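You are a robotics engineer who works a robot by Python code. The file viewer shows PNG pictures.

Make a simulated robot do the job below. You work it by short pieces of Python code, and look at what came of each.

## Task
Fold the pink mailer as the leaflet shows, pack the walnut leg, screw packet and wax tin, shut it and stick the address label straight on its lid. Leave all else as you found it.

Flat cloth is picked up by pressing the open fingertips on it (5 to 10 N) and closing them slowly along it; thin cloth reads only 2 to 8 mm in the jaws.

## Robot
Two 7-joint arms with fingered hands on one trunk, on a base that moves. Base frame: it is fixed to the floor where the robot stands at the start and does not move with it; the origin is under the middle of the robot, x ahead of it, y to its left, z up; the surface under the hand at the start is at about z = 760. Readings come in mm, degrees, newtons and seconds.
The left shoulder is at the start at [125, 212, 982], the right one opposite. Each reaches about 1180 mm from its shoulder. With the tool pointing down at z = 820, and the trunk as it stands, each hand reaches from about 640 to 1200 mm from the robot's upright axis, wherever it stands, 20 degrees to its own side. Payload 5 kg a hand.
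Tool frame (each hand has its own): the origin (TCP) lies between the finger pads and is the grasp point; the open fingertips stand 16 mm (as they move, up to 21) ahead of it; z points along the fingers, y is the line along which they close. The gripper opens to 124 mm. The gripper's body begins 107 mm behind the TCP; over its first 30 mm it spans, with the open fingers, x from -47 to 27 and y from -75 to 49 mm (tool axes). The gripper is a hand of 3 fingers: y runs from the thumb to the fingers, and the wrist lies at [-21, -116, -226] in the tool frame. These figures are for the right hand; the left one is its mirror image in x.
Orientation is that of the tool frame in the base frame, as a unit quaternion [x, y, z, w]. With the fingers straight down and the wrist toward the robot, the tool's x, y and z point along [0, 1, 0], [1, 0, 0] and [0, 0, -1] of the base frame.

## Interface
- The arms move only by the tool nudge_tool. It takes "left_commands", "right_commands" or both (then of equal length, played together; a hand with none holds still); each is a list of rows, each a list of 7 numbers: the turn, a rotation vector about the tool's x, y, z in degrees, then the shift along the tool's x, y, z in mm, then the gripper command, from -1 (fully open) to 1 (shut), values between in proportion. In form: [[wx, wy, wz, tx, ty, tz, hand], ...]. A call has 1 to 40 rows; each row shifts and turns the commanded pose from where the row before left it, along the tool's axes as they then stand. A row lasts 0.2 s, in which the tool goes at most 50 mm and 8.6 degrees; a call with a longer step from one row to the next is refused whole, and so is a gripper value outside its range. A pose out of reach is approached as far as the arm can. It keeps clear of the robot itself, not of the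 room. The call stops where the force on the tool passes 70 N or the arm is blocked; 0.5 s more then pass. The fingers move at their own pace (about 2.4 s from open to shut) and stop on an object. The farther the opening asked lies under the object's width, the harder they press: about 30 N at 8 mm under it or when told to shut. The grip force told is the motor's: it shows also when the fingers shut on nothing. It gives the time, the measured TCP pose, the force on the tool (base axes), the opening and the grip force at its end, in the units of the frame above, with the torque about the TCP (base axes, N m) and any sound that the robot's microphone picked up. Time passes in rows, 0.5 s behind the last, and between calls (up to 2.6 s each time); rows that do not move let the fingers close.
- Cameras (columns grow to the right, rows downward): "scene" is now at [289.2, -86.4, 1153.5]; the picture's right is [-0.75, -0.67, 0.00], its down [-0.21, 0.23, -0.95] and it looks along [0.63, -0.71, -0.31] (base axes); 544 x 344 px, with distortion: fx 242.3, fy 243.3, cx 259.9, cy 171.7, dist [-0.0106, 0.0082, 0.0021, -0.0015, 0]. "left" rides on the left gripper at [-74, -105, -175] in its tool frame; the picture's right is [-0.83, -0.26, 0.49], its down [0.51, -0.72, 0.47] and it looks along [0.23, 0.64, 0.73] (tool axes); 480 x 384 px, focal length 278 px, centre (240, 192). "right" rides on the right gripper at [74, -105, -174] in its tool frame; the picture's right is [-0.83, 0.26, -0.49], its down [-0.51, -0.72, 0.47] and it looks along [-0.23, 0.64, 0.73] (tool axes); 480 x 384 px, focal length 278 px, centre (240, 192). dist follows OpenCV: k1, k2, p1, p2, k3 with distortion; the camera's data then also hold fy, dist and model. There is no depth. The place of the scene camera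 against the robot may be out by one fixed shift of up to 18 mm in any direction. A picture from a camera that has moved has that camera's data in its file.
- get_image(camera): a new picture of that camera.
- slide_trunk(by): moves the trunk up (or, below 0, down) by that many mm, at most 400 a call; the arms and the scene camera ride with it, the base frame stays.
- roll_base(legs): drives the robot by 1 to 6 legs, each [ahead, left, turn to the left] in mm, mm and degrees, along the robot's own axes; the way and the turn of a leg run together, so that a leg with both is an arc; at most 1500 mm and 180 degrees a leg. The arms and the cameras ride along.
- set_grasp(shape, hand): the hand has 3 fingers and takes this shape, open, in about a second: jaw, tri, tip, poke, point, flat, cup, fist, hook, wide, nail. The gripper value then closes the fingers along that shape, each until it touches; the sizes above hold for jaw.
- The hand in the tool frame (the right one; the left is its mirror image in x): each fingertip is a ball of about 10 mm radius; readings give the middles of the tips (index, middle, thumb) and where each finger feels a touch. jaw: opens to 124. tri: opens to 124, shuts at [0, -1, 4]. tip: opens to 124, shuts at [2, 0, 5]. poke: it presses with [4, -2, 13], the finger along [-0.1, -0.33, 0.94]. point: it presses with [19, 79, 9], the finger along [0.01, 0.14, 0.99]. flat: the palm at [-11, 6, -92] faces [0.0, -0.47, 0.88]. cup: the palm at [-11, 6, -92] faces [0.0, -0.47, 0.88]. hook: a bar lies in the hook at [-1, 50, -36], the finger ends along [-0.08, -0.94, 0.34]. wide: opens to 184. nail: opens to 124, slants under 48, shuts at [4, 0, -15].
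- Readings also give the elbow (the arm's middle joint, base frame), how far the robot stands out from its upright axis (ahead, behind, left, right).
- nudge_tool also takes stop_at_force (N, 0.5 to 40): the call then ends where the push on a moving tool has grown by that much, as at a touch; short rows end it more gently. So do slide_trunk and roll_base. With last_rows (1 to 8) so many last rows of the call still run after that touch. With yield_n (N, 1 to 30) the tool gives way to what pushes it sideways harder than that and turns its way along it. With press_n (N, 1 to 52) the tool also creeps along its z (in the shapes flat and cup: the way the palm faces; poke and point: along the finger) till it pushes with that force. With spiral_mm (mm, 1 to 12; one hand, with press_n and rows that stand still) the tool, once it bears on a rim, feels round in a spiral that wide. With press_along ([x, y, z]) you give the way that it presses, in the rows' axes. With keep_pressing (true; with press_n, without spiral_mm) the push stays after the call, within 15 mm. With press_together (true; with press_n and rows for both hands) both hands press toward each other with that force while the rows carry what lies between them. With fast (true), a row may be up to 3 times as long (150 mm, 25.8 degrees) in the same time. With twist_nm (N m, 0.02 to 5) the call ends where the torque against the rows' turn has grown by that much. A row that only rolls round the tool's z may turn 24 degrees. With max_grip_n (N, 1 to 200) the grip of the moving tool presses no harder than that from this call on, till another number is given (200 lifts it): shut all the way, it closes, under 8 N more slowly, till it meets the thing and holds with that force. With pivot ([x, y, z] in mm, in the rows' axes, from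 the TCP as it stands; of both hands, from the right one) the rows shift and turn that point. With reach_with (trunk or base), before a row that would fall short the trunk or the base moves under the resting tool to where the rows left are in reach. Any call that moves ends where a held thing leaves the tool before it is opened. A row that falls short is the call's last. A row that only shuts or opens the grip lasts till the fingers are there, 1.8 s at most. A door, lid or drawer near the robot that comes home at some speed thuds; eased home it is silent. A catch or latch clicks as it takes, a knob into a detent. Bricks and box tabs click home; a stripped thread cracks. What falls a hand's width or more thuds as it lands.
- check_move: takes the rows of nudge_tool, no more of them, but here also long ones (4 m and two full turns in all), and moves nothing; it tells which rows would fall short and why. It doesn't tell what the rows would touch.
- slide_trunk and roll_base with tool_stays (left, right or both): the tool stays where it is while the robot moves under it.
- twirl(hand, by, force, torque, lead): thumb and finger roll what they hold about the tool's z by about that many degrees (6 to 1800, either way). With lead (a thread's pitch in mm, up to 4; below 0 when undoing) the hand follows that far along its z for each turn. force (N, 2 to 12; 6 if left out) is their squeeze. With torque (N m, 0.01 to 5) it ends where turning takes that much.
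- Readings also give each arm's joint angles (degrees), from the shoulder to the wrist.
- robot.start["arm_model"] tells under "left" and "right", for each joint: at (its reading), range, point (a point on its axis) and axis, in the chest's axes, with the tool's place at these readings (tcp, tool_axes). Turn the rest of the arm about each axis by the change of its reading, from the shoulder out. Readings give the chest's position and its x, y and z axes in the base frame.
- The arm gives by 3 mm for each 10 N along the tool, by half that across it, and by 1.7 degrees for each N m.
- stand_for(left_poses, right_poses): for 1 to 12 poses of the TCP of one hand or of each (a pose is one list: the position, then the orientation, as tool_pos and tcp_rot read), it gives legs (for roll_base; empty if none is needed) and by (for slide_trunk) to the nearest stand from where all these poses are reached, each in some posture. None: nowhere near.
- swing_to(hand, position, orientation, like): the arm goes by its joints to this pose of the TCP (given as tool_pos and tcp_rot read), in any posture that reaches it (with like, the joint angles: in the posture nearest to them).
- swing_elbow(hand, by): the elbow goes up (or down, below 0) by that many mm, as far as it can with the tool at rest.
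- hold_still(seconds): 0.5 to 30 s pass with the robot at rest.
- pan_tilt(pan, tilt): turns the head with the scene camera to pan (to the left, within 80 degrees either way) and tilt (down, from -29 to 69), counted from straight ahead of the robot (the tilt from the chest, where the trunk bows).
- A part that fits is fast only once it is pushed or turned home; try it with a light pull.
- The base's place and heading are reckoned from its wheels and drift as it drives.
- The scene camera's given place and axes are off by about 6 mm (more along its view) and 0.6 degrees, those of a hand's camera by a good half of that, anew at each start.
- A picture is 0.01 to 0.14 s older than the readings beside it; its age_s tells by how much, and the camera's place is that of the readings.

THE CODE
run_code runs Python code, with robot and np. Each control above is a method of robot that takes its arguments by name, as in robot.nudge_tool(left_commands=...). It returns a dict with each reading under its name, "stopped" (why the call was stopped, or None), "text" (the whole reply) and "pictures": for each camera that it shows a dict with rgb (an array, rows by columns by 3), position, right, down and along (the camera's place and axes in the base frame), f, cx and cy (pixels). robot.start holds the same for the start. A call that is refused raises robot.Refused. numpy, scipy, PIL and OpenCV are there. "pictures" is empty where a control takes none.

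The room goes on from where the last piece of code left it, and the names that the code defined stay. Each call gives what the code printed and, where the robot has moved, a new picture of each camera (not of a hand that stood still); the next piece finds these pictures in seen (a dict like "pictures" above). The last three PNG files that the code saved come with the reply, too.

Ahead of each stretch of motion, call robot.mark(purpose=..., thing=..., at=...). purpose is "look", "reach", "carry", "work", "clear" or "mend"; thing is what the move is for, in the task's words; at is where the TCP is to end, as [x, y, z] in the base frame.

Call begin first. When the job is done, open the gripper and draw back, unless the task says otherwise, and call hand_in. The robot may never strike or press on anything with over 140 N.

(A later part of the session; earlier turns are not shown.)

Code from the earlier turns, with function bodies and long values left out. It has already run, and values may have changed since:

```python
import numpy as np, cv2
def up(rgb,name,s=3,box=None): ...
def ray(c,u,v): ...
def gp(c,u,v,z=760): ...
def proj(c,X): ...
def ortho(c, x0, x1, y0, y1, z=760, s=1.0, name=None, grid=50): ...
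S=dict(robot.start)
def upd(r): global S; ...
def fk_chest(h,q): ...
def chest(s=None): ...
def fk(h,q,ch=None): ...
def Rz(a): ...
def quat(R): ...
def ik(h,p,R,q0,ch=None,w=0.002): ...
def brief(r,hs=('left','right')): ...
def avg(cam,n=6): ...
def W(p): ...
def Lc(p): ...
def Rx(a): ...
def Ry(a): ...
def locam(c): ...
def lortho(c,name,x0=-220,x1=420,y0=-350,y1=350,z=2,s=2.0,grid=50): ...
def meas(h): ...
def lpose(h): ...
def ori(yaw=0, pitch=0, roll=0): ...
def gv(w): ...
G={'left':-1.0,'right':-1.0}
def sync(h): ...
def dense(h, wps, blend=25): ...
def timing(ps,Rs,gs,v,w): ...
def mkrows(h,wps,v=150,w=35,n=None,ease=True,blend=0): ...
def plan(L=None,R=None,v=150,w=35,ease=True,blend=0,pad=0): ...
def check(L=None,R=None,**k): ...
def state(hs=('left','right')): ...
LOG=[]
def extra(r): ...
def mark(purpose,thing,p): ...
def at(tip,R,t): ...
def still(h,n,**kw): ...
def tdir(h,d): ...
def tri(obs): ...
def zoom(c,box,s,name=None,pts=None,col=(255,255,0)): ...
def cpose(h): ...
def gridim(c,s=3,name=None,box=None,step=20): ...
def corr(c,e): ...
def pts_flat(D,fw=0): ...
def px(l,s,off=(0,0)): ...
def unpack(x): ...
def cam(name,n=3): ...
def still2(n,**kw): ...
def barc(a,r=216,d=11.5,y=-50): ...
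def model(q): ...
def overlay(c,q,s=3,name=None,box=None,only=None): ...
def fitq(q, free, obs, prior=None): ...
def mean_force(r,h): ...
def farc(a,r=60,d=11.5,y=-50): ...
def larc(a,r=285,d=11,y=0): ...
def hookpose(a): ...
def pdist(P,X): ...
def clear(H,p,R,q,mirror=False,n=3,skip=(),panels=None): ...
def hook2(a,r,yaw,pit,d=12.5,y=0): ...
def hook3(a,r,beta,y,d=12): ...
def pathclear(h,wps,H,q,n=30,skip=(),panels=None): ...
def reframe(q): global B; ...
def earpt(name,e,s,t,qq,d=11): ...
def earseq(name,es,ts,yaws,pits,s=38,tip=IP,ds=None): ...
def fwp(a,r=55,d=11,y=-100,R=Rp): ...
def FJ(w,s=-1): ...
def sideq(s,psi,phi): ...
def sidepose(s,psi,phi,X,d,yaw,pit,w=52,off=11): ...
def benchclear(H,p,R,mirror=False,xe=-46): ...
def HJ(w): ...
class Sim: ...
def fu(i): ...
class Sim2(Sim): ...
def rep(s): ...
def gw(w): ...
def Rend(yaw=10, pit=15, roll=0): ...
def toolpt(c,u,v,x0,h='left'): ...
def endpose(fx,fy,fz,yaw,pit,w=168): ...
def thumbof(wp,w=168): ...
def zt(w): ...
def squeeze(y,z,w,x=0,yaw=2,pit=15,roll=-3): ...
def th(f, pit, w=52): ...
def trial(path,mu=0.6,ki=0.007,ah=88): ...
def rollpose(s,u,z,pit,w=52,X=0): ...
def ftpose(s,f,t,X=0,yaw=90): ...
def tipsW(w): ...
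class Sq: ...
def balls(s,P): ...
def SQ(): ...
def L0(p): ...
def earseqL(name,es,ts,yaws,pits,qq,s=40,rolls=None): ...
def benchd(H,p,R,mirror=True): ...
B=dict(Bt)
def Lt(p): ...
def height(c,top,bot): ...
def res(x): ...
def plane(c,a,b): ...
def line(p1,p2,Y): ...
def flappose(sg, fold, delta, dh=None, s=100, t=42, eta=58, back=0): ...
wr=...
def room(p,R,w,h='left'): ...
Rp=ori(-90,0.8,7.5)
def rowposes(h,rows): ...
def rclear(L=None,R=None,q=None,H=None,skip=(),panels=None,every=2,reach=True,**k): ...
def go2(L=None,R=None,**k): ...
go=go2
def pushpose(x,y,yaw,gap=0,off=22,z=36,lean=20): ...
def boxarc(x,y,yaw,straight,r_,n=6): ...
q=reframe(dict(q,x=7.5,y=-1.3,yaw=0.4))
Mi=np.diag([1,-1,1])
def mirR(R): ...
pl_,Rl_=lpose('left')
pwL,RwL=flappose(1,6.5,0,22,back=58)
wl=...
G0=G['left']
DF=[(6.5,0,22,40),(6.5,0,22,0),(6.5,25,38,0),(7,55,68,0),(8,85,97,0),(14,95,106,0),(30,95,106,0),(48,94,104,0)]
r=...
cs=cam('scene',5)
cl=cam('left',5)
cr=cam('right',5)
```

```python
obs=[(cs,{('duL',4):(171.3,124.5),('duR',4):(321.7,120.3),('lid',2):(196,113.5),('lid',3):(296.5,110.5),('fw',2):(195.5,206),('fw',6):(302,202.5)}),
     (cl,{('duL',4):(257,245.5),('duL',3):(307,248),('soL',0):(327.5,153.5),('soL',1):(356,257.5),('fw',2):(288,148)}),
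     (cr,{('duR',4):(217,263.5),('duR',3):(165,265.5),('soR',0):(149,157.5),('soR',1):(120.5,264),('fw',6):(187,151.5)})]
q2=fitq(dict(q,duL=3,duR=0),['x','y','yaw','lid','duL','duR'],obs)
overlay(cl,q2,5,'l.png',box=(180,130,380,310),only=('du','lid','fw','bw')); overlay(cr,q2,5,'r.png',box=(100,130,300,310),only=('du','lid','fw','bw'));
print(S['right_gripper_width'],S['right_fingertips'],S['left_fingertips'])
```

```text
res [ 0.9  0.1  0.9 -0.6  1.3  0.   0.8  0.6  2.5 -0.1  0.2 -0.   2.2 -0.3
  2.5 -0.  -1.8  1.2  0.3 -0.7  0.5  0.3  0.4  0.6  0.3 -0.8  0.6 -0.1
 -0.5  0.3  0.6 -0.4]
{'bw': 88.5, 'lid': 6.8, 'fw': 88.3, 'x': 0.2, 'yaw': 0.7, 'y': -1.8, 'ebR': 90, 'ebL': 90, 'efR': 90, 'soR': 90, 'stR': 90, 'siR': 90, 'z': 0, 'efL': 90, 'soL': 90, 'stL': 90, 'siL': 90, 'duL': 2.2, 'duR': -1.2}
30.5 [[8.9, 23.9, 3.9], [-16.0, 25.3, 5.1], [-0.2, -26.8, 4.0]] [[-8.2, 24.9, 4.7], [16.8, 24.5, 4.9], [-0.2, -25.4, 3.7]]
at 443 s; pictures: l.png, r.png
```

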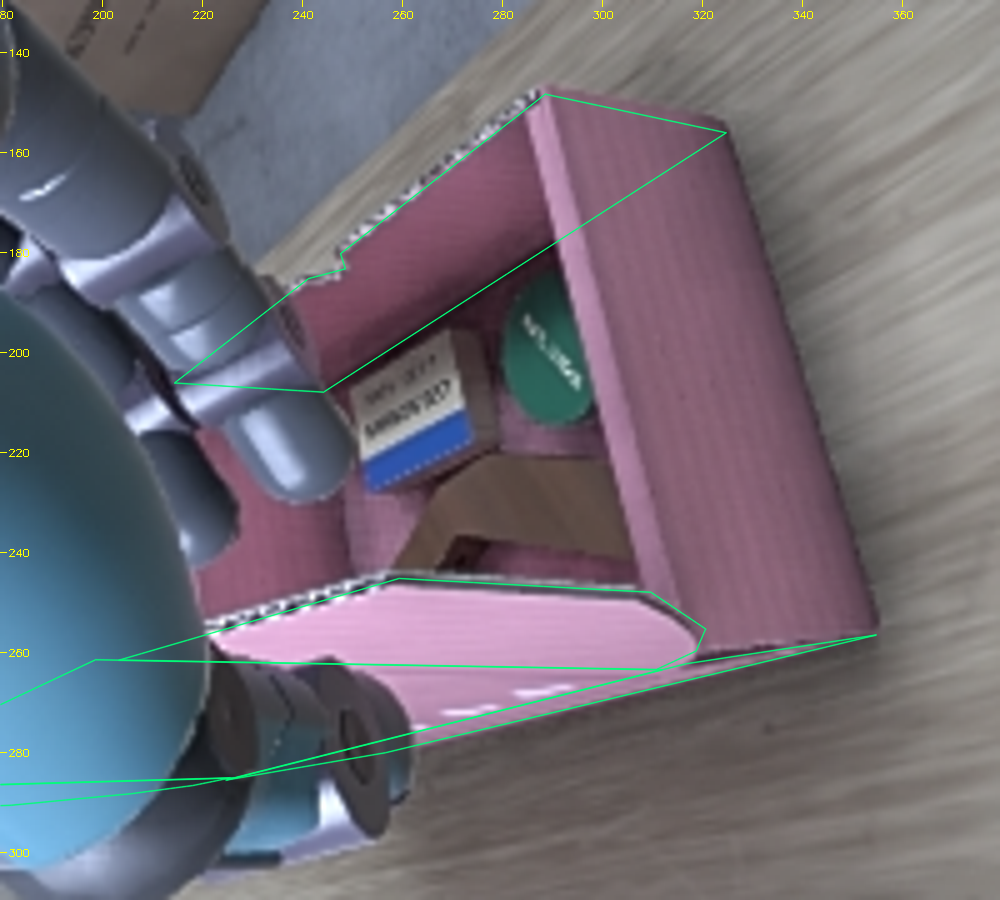

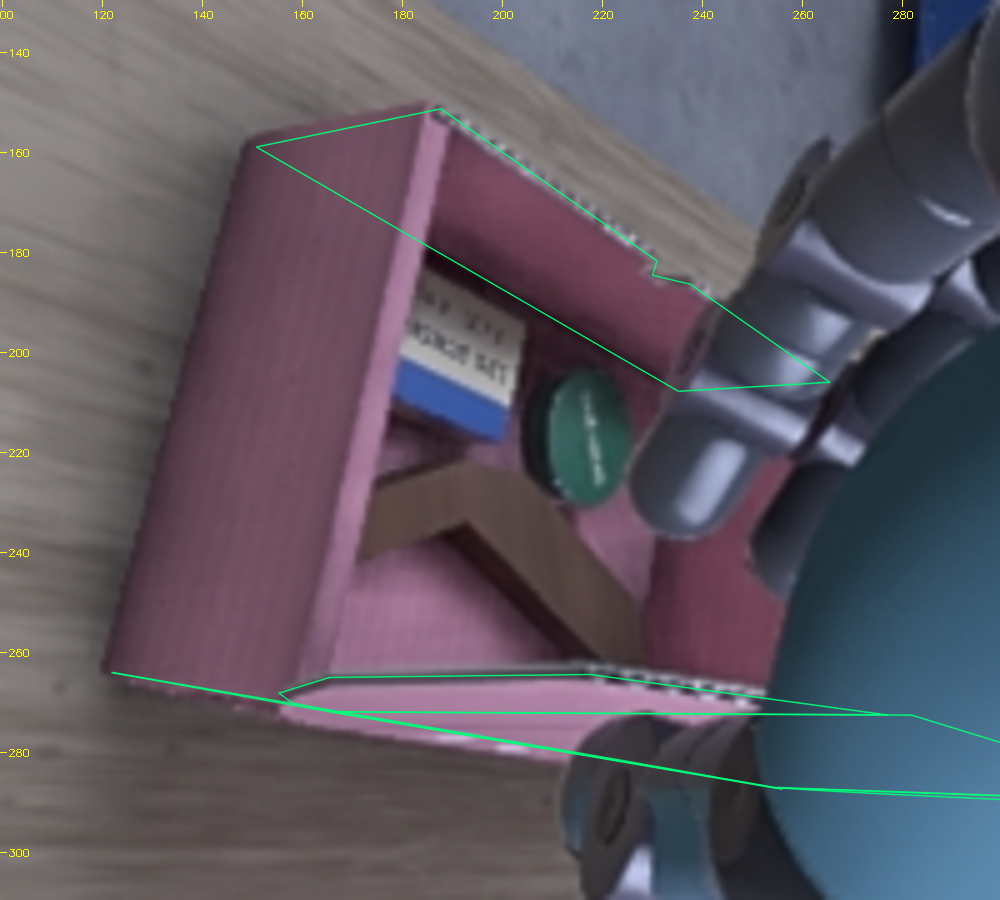

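```python
q=reframe(dict(q2,y=-0.8,yaw=0.6)); print(B)
apL=[flappose(1,6.8,2.2,22,back=25)+(gv(24),),flappose(1,6.8,2.2,22)+(gv(20),)]
apR=[flappose(-1,6.8,-1.2,21,back=25)+(gv(24),),flappose(-1,6.8,-1.2,21)+(gv(20),)]
DF=[(6.8,12,27),(6.8,25,36),(7,40,51),(7,55,66),(7.5,70,81),(8,83,94),(12,93,103),(20,95,105),(30,95,105),(39,94,104),(48,93,103)]
fL=[flappose(1,*d)+(1,) for d in DF]; fR=[flappose(-1,*d)+(1,) for d in DF]
rclear(L=apL,R=apR,q=q,v=60,reach=False,every=1)
check(L=apL+fL,R=apR+fR,v=100,w=25)
```

```text
{'o': array([ 566.46500722, -918.57938978,  760.3       ]), 'yaw': -7.800000000000001}
left 6 rows; min box (4, 'mt', 'duL') leaflet 609 bench 159
    14mt/duL 10mt/duL 7mt/duL 5mt/duL 5mt/duL 5mt/duL 5mt/duL 4mt/duL 4mt/duL 4mt/duL 4mt/duL
right 6 rows; min box (3, 'mt', 'duR') leaflet 113 bench 159
    18mt/duR 13mt/duR 10mt/duR 7mt/duR 6mt/duR 5mt/duR 4mt/duR 4mt/duR 4mt/duR 3mt/duR 3mt/duR
29 rows: every row is in reach
left fingertips at the last pose, as now bent (base frame): [[560.0, -829.0, 870.0], [565.0, -826.0, 893.0], [560.0, -778.0, 869.0]]
right fingertips at the last pose, as now bent (base frame): [[536.0, -1003.0, 868.0], [542.0, -1007.0, 892.0], [523.0, -1052.0, 869.0]]
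at 443 s; pictures: scene
```

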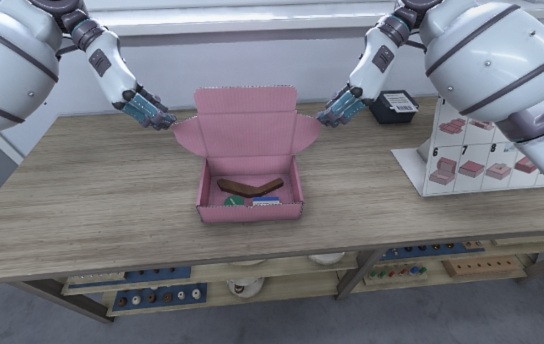

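```python
apL=[flappose(1,6.8,2.2,22,back=25)+(gv(26),),flappose(1,6.8,2.2,22)+(gv(26),)]
apR=[flappose(-1,6.8,-1.2,21,back=25)+(gv(26),),flappose(-1,6.8,-1.2,21)+(gv(26),)]
mark('reach','dust flaps',apL[-1][0])
r=go(L=apL,R=apR,v=55,pad=1,max_grip_n=14)
cs=cam('scene',3); cl=cam('left',3); cr=cam('right',3); overlay(cs,q,6,'s.png',box=(160,70,340,240),only=('du','lid','fw','bw')); overlay(cl,q,4,'l.png',box=(160,100,400,320),only=('du','lid','fw','bw')); overlay(cr,q,4,'r.png',box=(80,100,320,320),only=('du','lid','fw','bw'));
```

```text
left err [ 0.3  0.5 -0. ] ang 0.3
right err [-0.   0.  -1.9] ang 0.4
t 444.8 stopped None
left: p=[68.7, 161.3, 179.0] z=[0.27, -0.49, -0.83] y=[-0.93, -0.37, -0.08] F=[0.5, -0.7, 0.4] w=25.8 gf=0.0
   tips=[[47.7, 157.0, 168.0], [52.3, 138.1, 181.4], [91.9, 168.5, 177.4]] J=[87, 45, -43, 93, 112, -100, -123] el=[-241.0, 510.0, 246.0]
right: p=[70.9, -160.8, 177.3] z=[0.27, 0.49, -0.83] y=[-0.93, 0.36, -0.09] F=[0.5, -0.4, -0.3] w=29.0 gf=0.0
   tips=[[47.8, -158.0, 166.0], [55.0, -136.1, 180.2], [93.7, -168.2, 177.1]] J=[89, 39, -44, 91, 109, -101, -122] el=[-234.0, -513.0, 234.0]
  >> left joints allow a turn about the tool's z of: [60.0, -110.0]
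  >> right joints allow a turn about the tool's z of: [270.0, -60.0]
at 445 s; pictures: scene, right, left, s.png, l.png, r.png
```

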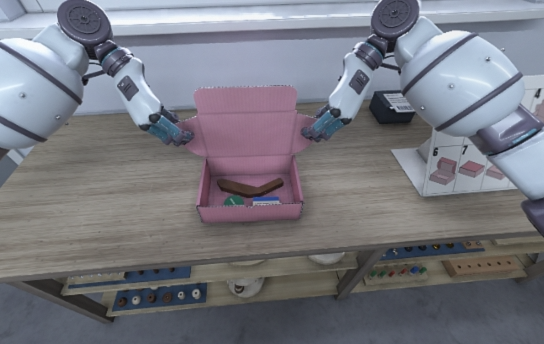

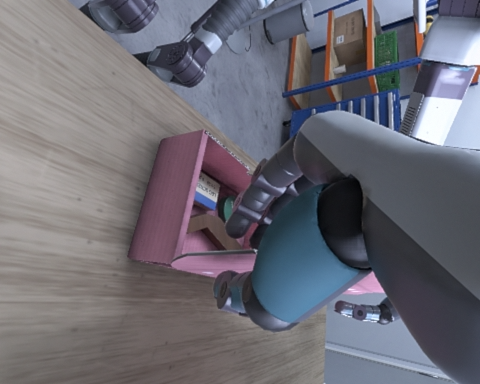

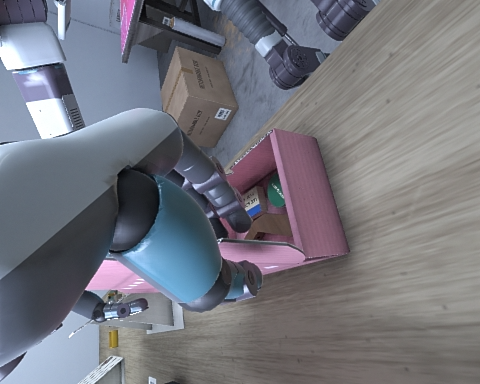

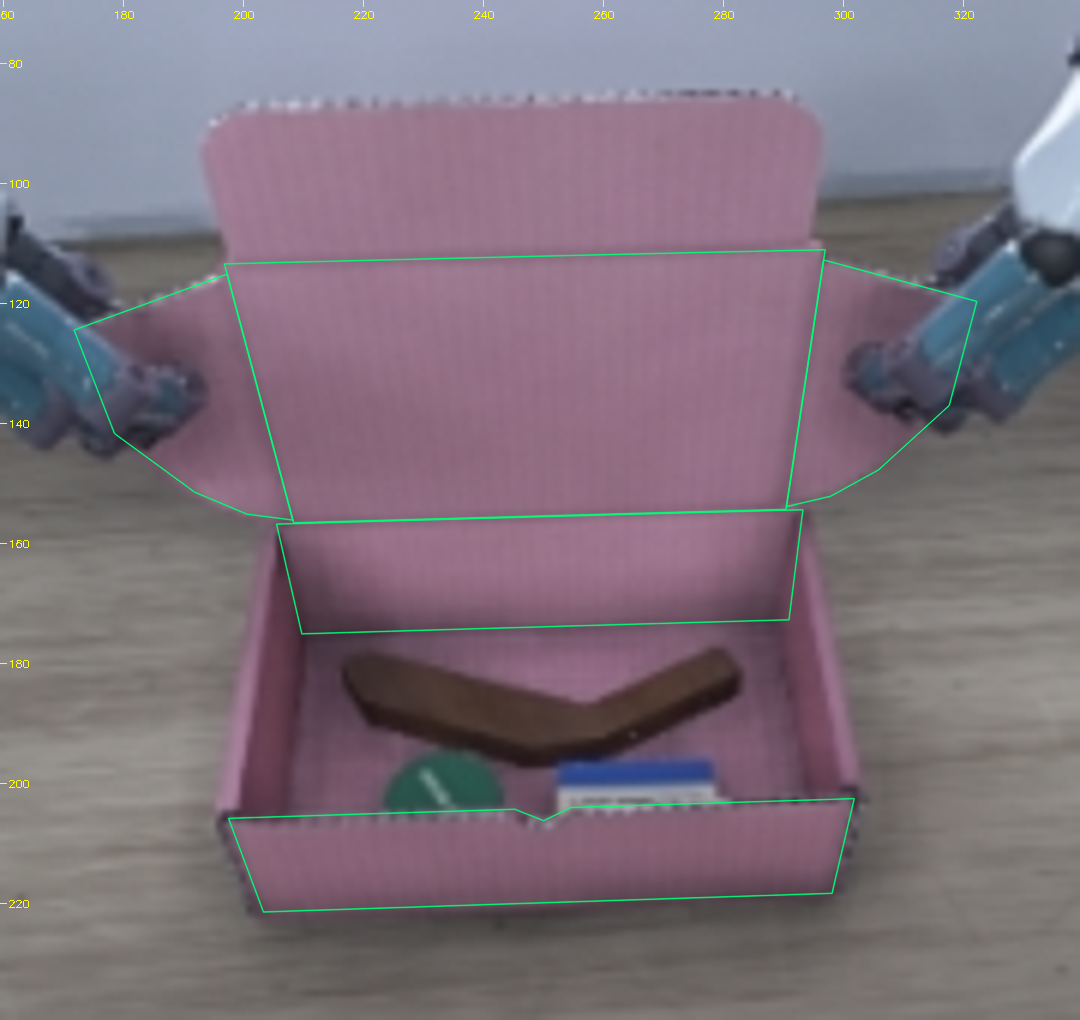

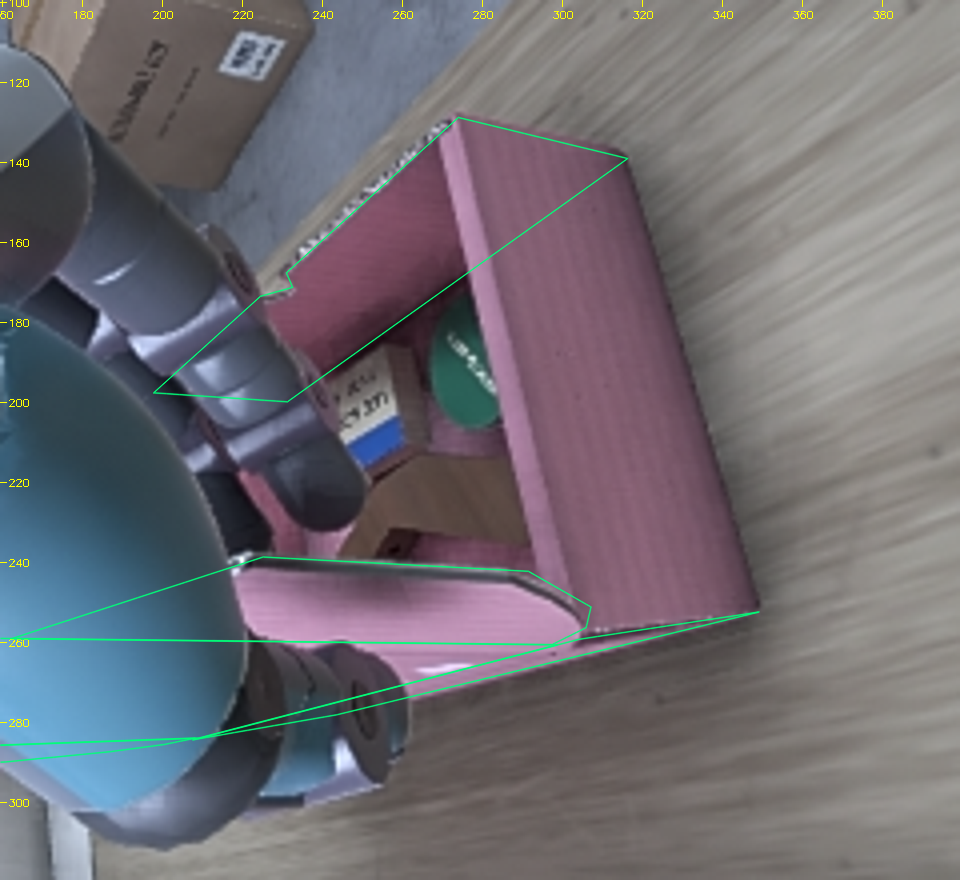

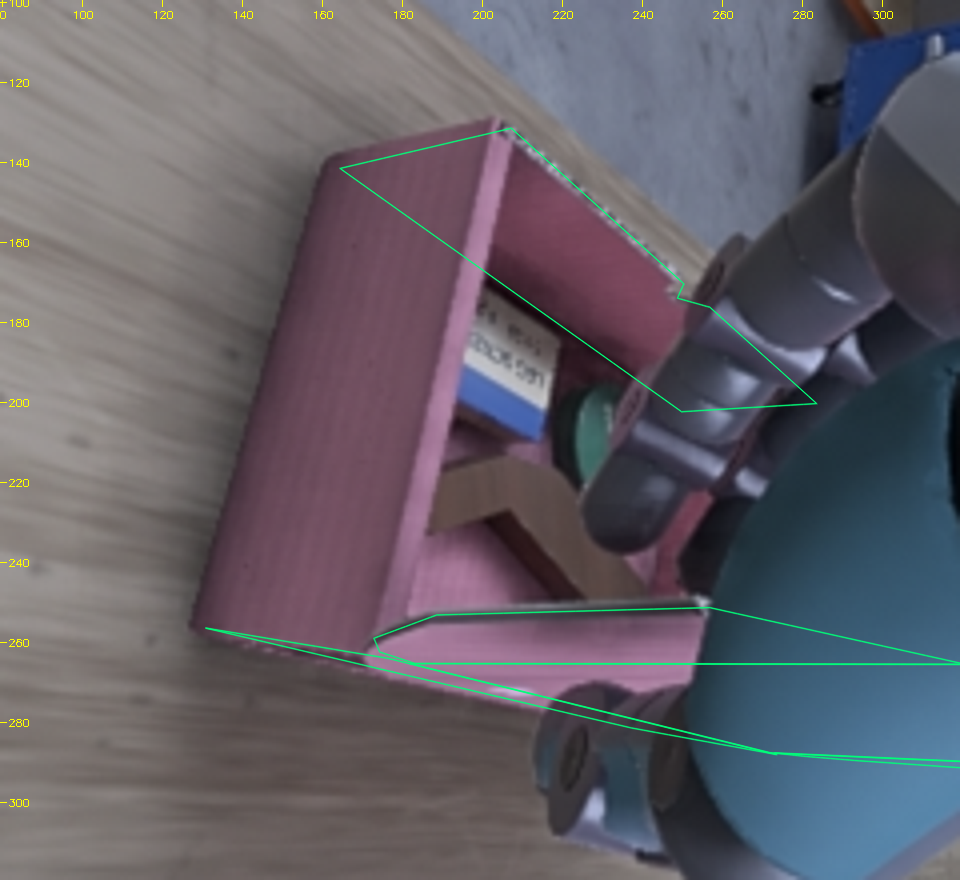

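```python
mark('work','dust flaps',fL[-1][0])
G['left']=G['right']=1.0
rows=[[0,0,0,0,0,0,1.0]]*3
r=upd(robot.nudge_tool(left_commands=rows,right_commands=rows,max_grip_n=14)); LOG.append(r); state(); extra(r)
cs=cam('scene',3); cl=cam('left',3); cr=cam('right',3); overlay(cs,q,6,'s.png',box=(160,70,340,240),only=('du','lid','fw','bw','tk')); overlay(cl,q,4,'l.png',box=(160,100,400,320),only=('du','lid','fw','bw')); overlay(cr,q,4,'r.png',box=(80,100,320,320),only=('du','lid','fw','bw'));
```

```text
left: p=[68.5, 161.3, 178.8] z=[0.27, -0.49, -0.83] y=[-0.93, -0.37, -0.09] F=[-1.2, -1.3, -0.6] w=1.9 gf=13.8
   tips=[[62.8, 163.5, 170.9], [64.0, 143.4, 182.1], [79.1, 164.1, 177.7]] J=[87, 45, -43, 93, 112, -100, -123] el=[-241.0, 510.0, 246.0]
right: p=[70.9, -161.1, 177.4] z=[0.27, 0.49, -0.83] y=[-0.93, 0.36, -0.09] F=[0.2, -0.6, 0.5] w=6.0 gf=14.0
   tips=[[64.9, -163.4, 168.3], [65.3, -141.2, 181.1], [87.2, -165.8, 176.2]] J=[89, 39, -44, 91, 109, -101, -122] el=[-234.0, -513.0, 234.0]
  >> left_mean force: [-0.25, -0.04, 0.04]
  >> left_touch: [[-6.2, -1.3, 4.7], [16.9, 4.1, 5.7], [-2.0, -4.3, 2.0]]
  >> right_mean force: [-0.18, -0.13, 0.12]
  >> right_touch: [-, [-17.8, 2.7, 7.5], [3.5, -7.0, 0.4]]
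  >> left joints allow a turn about the tool's z of: [60.0, -110.0]
  >> right joints allow a turn about the tool's z of: [270.0, -60.0]
at 447 s; pictures: scene, right, left, s.png, l.png, r.png
```

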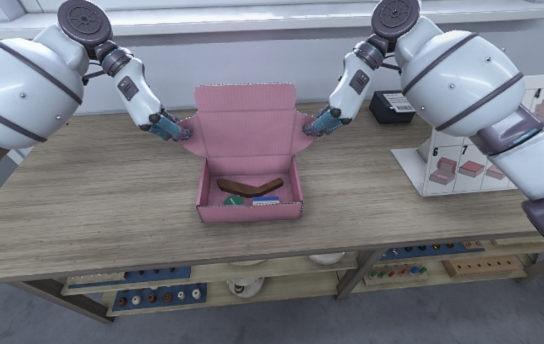

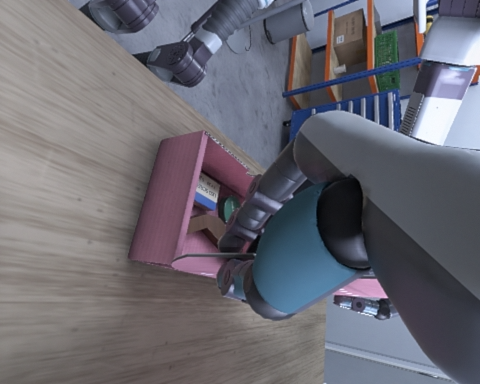

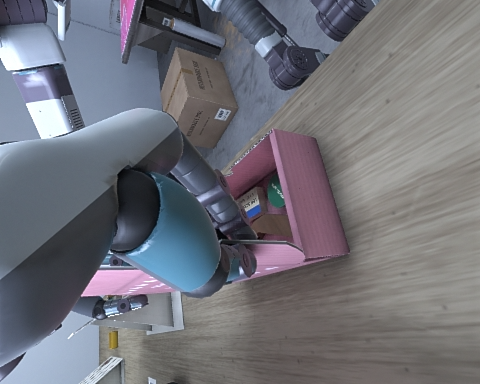

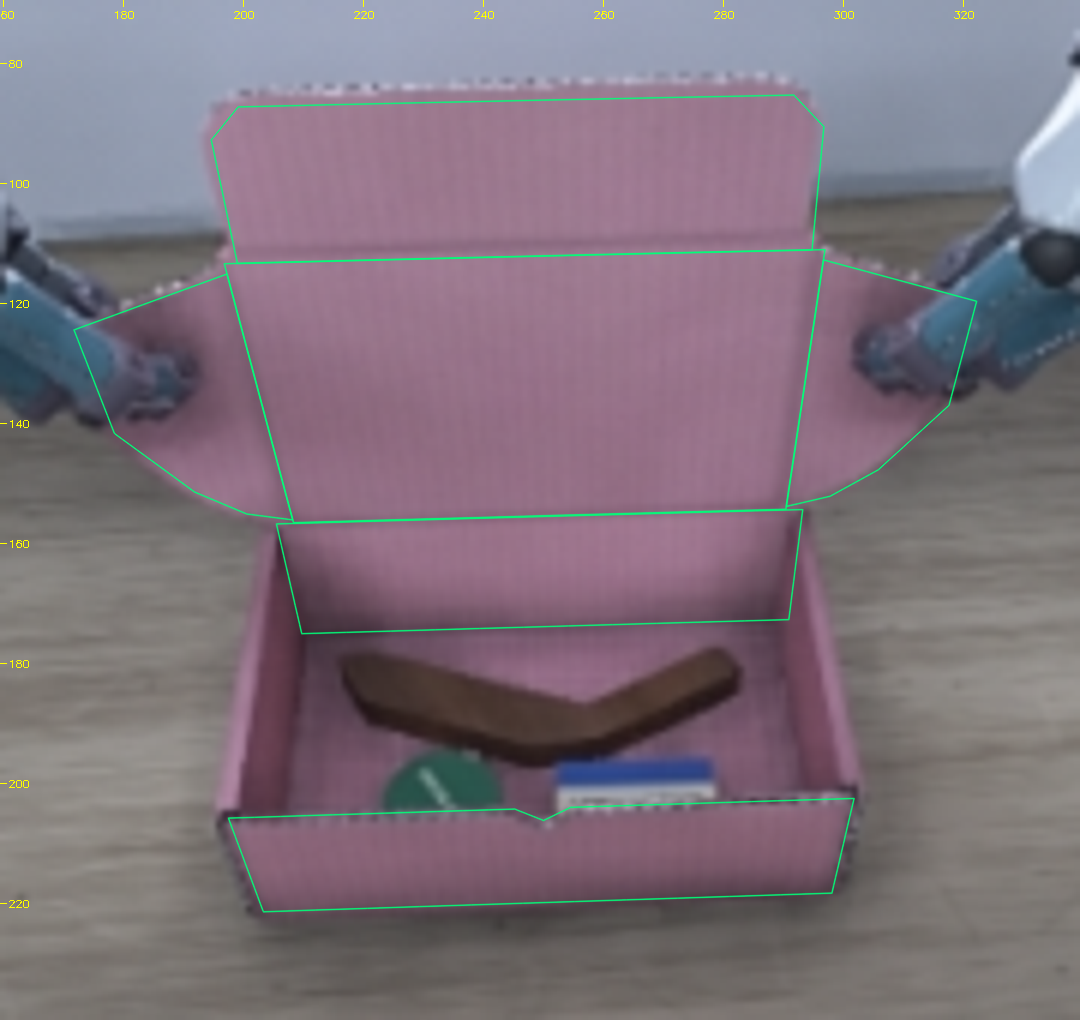

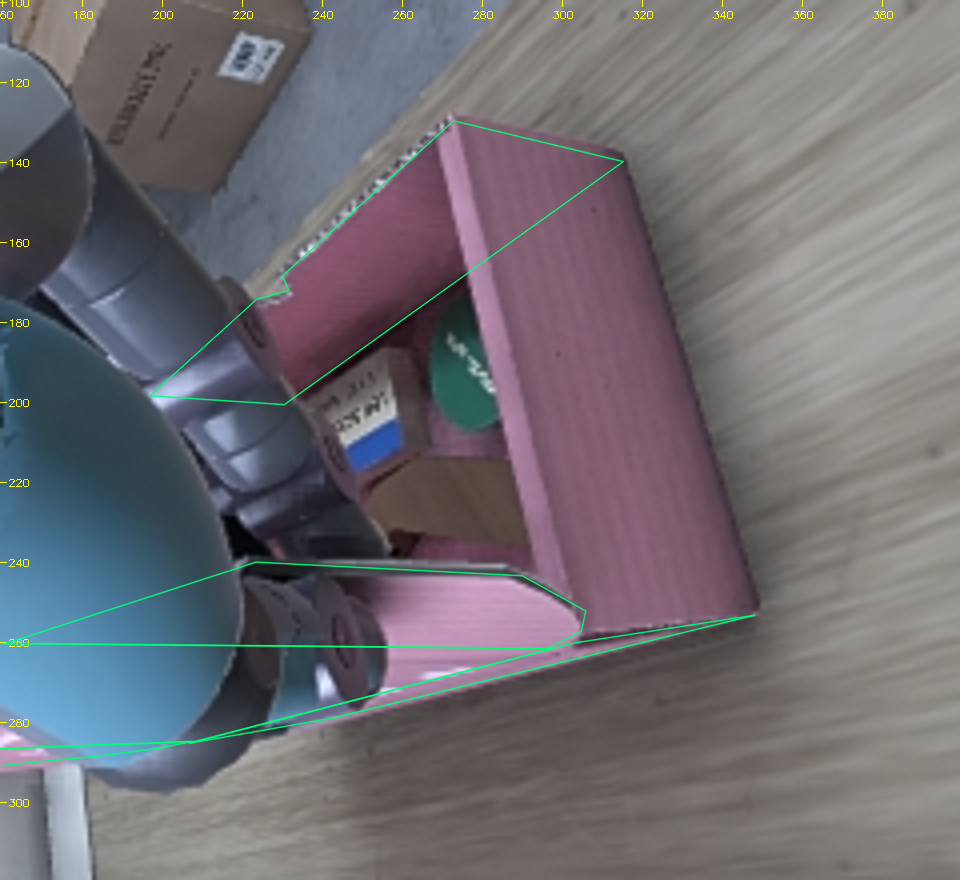

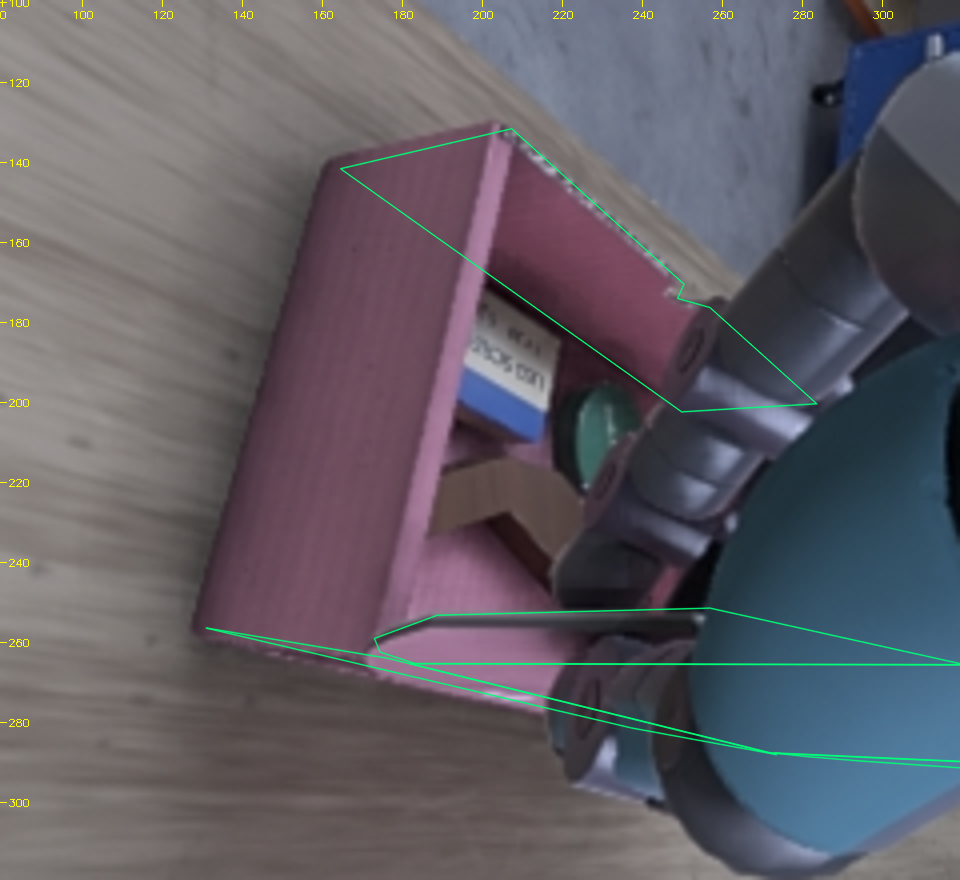

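```python
rows=[[0,0,0,0,0,0,1.0]]*2
r=upd(robot.nudge_tool(left_commands=rows,right_commands=rows,max_grip_n=22)); LOG.append(r); state(); extra(r)
cs=cam('scene',3); cl=cam('left',3); cr=cam('right',3); overlay(cr,q,6,'r.png',box=(160,190,300,310),only=('du','lid','fw','bw'));
```

```text
left: p=[68.4, 161.2, 178.9] z=[0.27, -0.49, -0.83] y=[-0.93, -0.37, -0.09] F=[-0.1, -0.6, -0.6] w=0.4 gf=21.9
   tips=[[62.7, 165.9, 169.0], [63.9, 143.2, 182.2], [79.1, 164.1, 177.0]] J=[87, 45, -43, 93, 112, -100, -123] el=[-241.0, 510.0, 246.0]
right: p=[70.7, -160.5, 177.4] z=[0.27, 0.49, -0.83] y=[-0.93, 0.36, -0.09] F=[-1.5, 1.0, 1.6] w=2.0 gf=22.4
   tips=[[66.1, -166.3, 167.3], [66.7, -141.9, 181.9], [82.9, -165.0, 175.9]] J=[89, 39, -44, 91, 109, -101, -122] el=[-234.0, -513.0, 234.0]
  >> left_mean force: [-0.16, -0.33, 0.0]
  >> left_touch: [[-9.1, -2.0, 5.4], [16.6, 3.8, 7.1], [-2.1, -4.4, 1.6]]
  >> right_mean force: [-0.11, 0.75, 0.29]
  >> right_touch: [[8.4, -2.6, 4.8], [-17.0, 2.6, 6.4], [1.6, -6.2, 1.8]]
  >> left joints allow a turn about the tool's z of: [60.0, -110.0]
  >> right joints allow a turn about the tool's z of: [270.0, -60.0]
at 448 s; pictures: scene, right, r.png
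```

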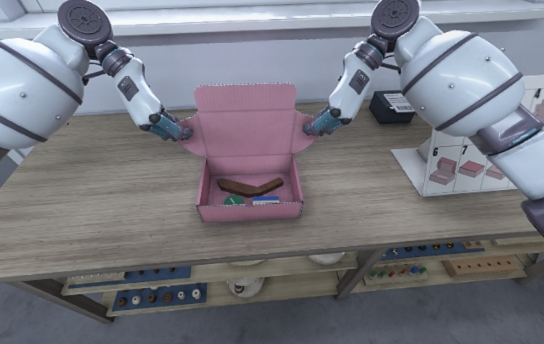

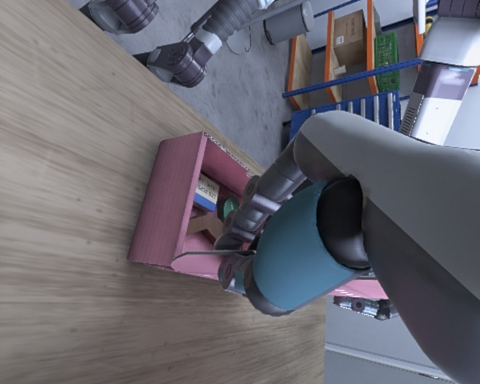

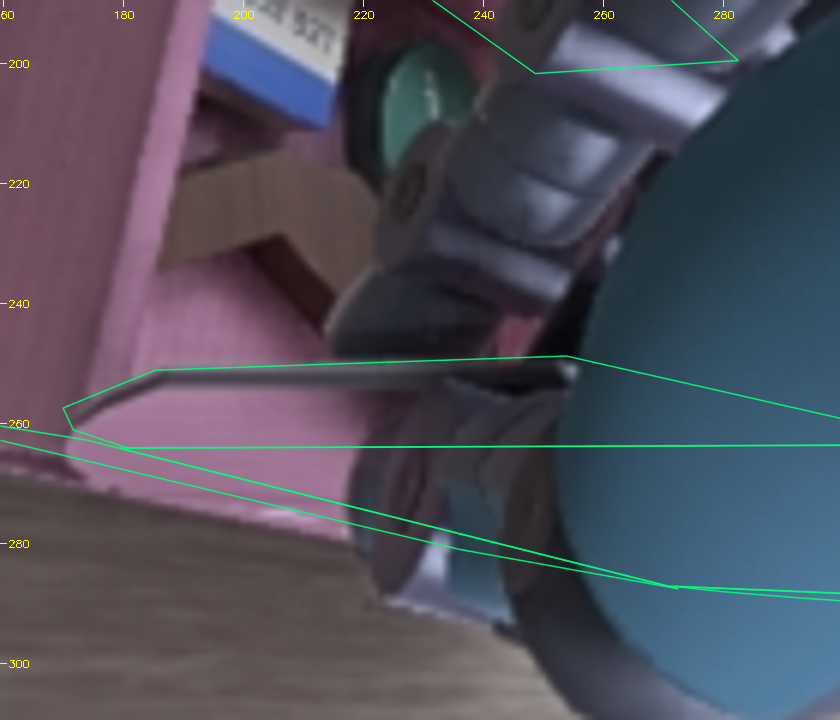

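```python
DF=[(6,14,28),(6,26,40),(6,40,54),(6,55,68),(6.5,70,83),(7,84,97)]
fL=[flappose(1,*d)+(1,) for d in DF]; fR=[flappose(-1,*d)+(1,) for d in DF]
mark('work','dust flaps',fL[-1][0])
r=go(L=fL,R=fR,v=60,w=20,blend=0.15)
qe=dict(q,lid=7,duL=84,duR=84)
cs=cam('scene',3); cl=cam('left',3); cr=cam('right',3); on=('du','lid','fw','bw','tk'); overlay(cs,qe,6,'s.png',box=(160,70,340,240),only=on); overlay(cl,qe,2,'l.png',only=on); overlay(cr,qe,2,'r.png',only=on);
```

```text
left err [ 1.3  1.6 -0.4] ang 0.4
right err [-0.  -0.2 -0.1] ang 0.3
t 452.5 stopped None
left: p=[26.8, 120.5, 174.5] z=[0.61, 0.06, -0.79] y=[0.11, -0.99, 0.01] F=[0.3, -0.4, 1.0] w=0.2 gf=21.9
   tips=[[22.0, 115.9, 165.1], [42.6, 111.9, 179.8], [27.2, 132.6, 171.8]] J=[72, 55, -41, 130, 59, -61, -33] el=[-335.0, 576.0, 221.0]
right: p=[25.5, -119.1, 174.8] z=[0.6, -0.07, -0.79] y=[0.12, 0.99, 0.01] F=[0.4, 0.4, -0.2] w=2.0 gf=22.7
   tips=[[20.4, -116.4, 165.5], [40.7, -111.6, 181.1], [25.5, -132.2, 171.9]] J=[74, 48, -43, 129, 55, -66, -33] el=[-324.0, -565.0, 190.0]
  >> left_touch: [[-8.0, -2.4, 5.2], [17.1, 3.6, 6.4], [-2.5, -3.2, 1.7]]
  >> right_touch: [[8.4, -3.3, 4.3], [-17.1, 3.4, 6.3], [2.1, -6.6, 1.9]]
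  >> left joints allow a turn about the tool's z of: [220.0, -190.0]
  >> right joints allow a turn about the tool's z of: [190.0, -220.0]
at 453 s; pictures: scene, right, left, s.png, l.png, r.png
```

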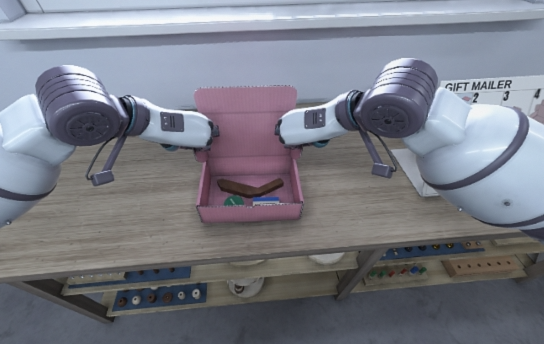

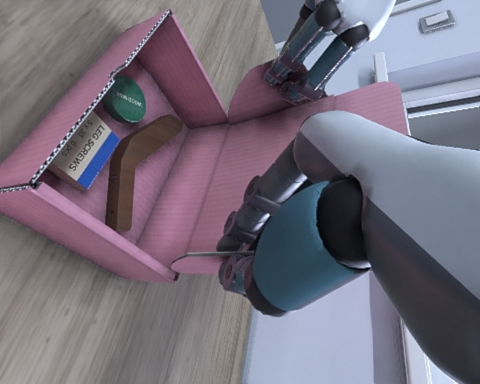

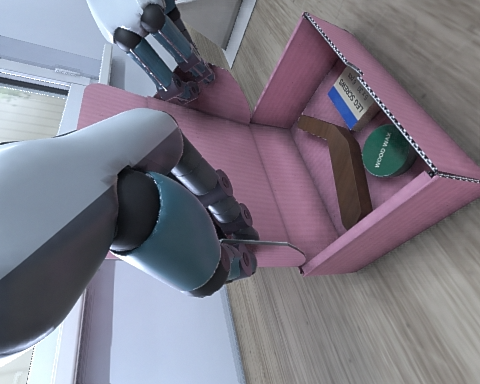

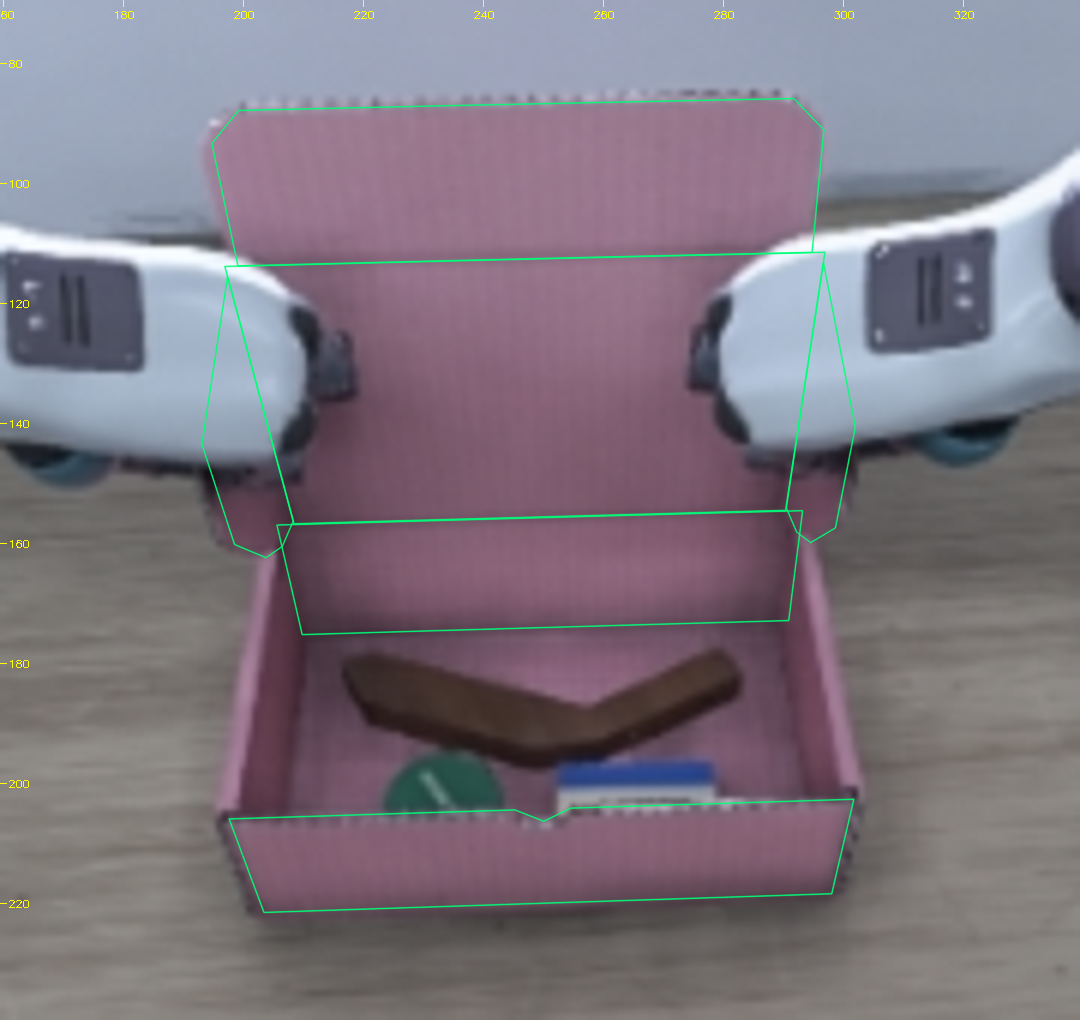

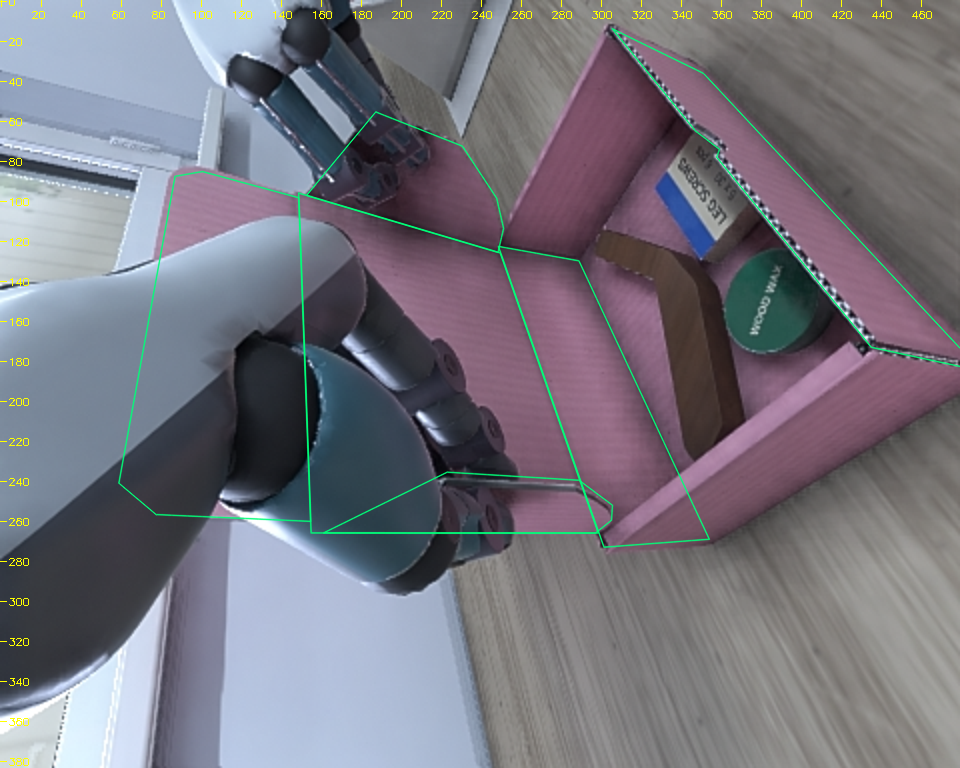

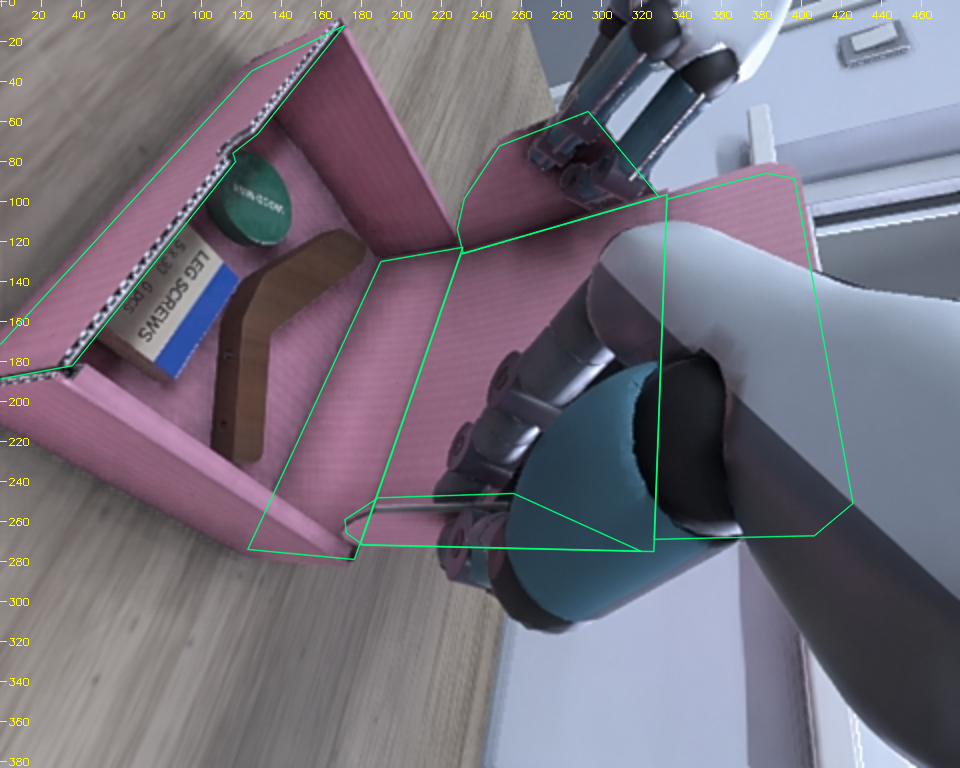

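```python
DF=[(8,92,105),(12,96,109),(20,96.5,109.5),(28,96.5,109.5),(34,96.5,109.5)]
fL=[flappose(1,*d)+(1,) for d in DF]; fR=[flappose(-1,*d)+(1,) for d in DF]
mark('work','lid',fL[-1][0])
r=go(L=fL,R=fR,v=35,w=14,blend=0.15)
qe=dict(q,lid=34,duL=94,duR=94)
cs=cam('scene',3); cl=cam('left',3); cr=cam('right',3); overlay(cs,qe,6,'s.png',box=(160,70,340,240),only=on); overlay(cl,qe,2,'l.png',only=on); overlay(cr,qe,2,'r.png',only=on);
```

```text
left err [-0.1  0.3  1.1] ang 0.7
right err [-1.7 -0.6 -0. ] ang 0.5
t 455.9 stopped None
left: p=[-12.8, 109.2, 140.2] z=[0.88, 0.17, -0.45] y=[0.27, -0.95, 0.18] F=[-1.4, -0.9, 1.4] w=0.4 gf=22.2
   tips=[[-14.2, 104.2, 127.8], [0.1, 104.1, 152.9], [-13.7, 120.8, 135.4]] J=[47, 54, -40, 142, 0, -49, -11] el=[-438.0, 569.0, 140.0]
right: p=[-14.3, -109.5, 139.1] z=[0.88, -0.18, -0.45] y=[0.28, 0.94, 0.17] F=[-1.1, -0.1, 2.1] w=1.6 gf=21.8
   tips=[[-13.1, -104.8, 131.2], [-3.1, -105.5, 152.2], [-15.4, -122.3, 135.1]] J=[52, 47, -45, 140, 0, -53, -16] el=[-431.0, -561.0, 110.0]
  >> left_touch: [[-10.8, -3.7, 4.8], [17.2, 4.2, 6.3], [-3.3, -5.2, 1.7]]
  >> right_touch: [[6.5, -4.4, 5.3], [-17.9, 3.1, 5.7], [2.0, -6.2, 1.4]]
  >> left joints allow a turn about the tool's z of: [210.0, -70.0]
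  >> right joints allow a turn about the tool's z of: [60.0, -220.0]
at 456 s; pictures: scene, right, left, s.png, l.png, r.png
```

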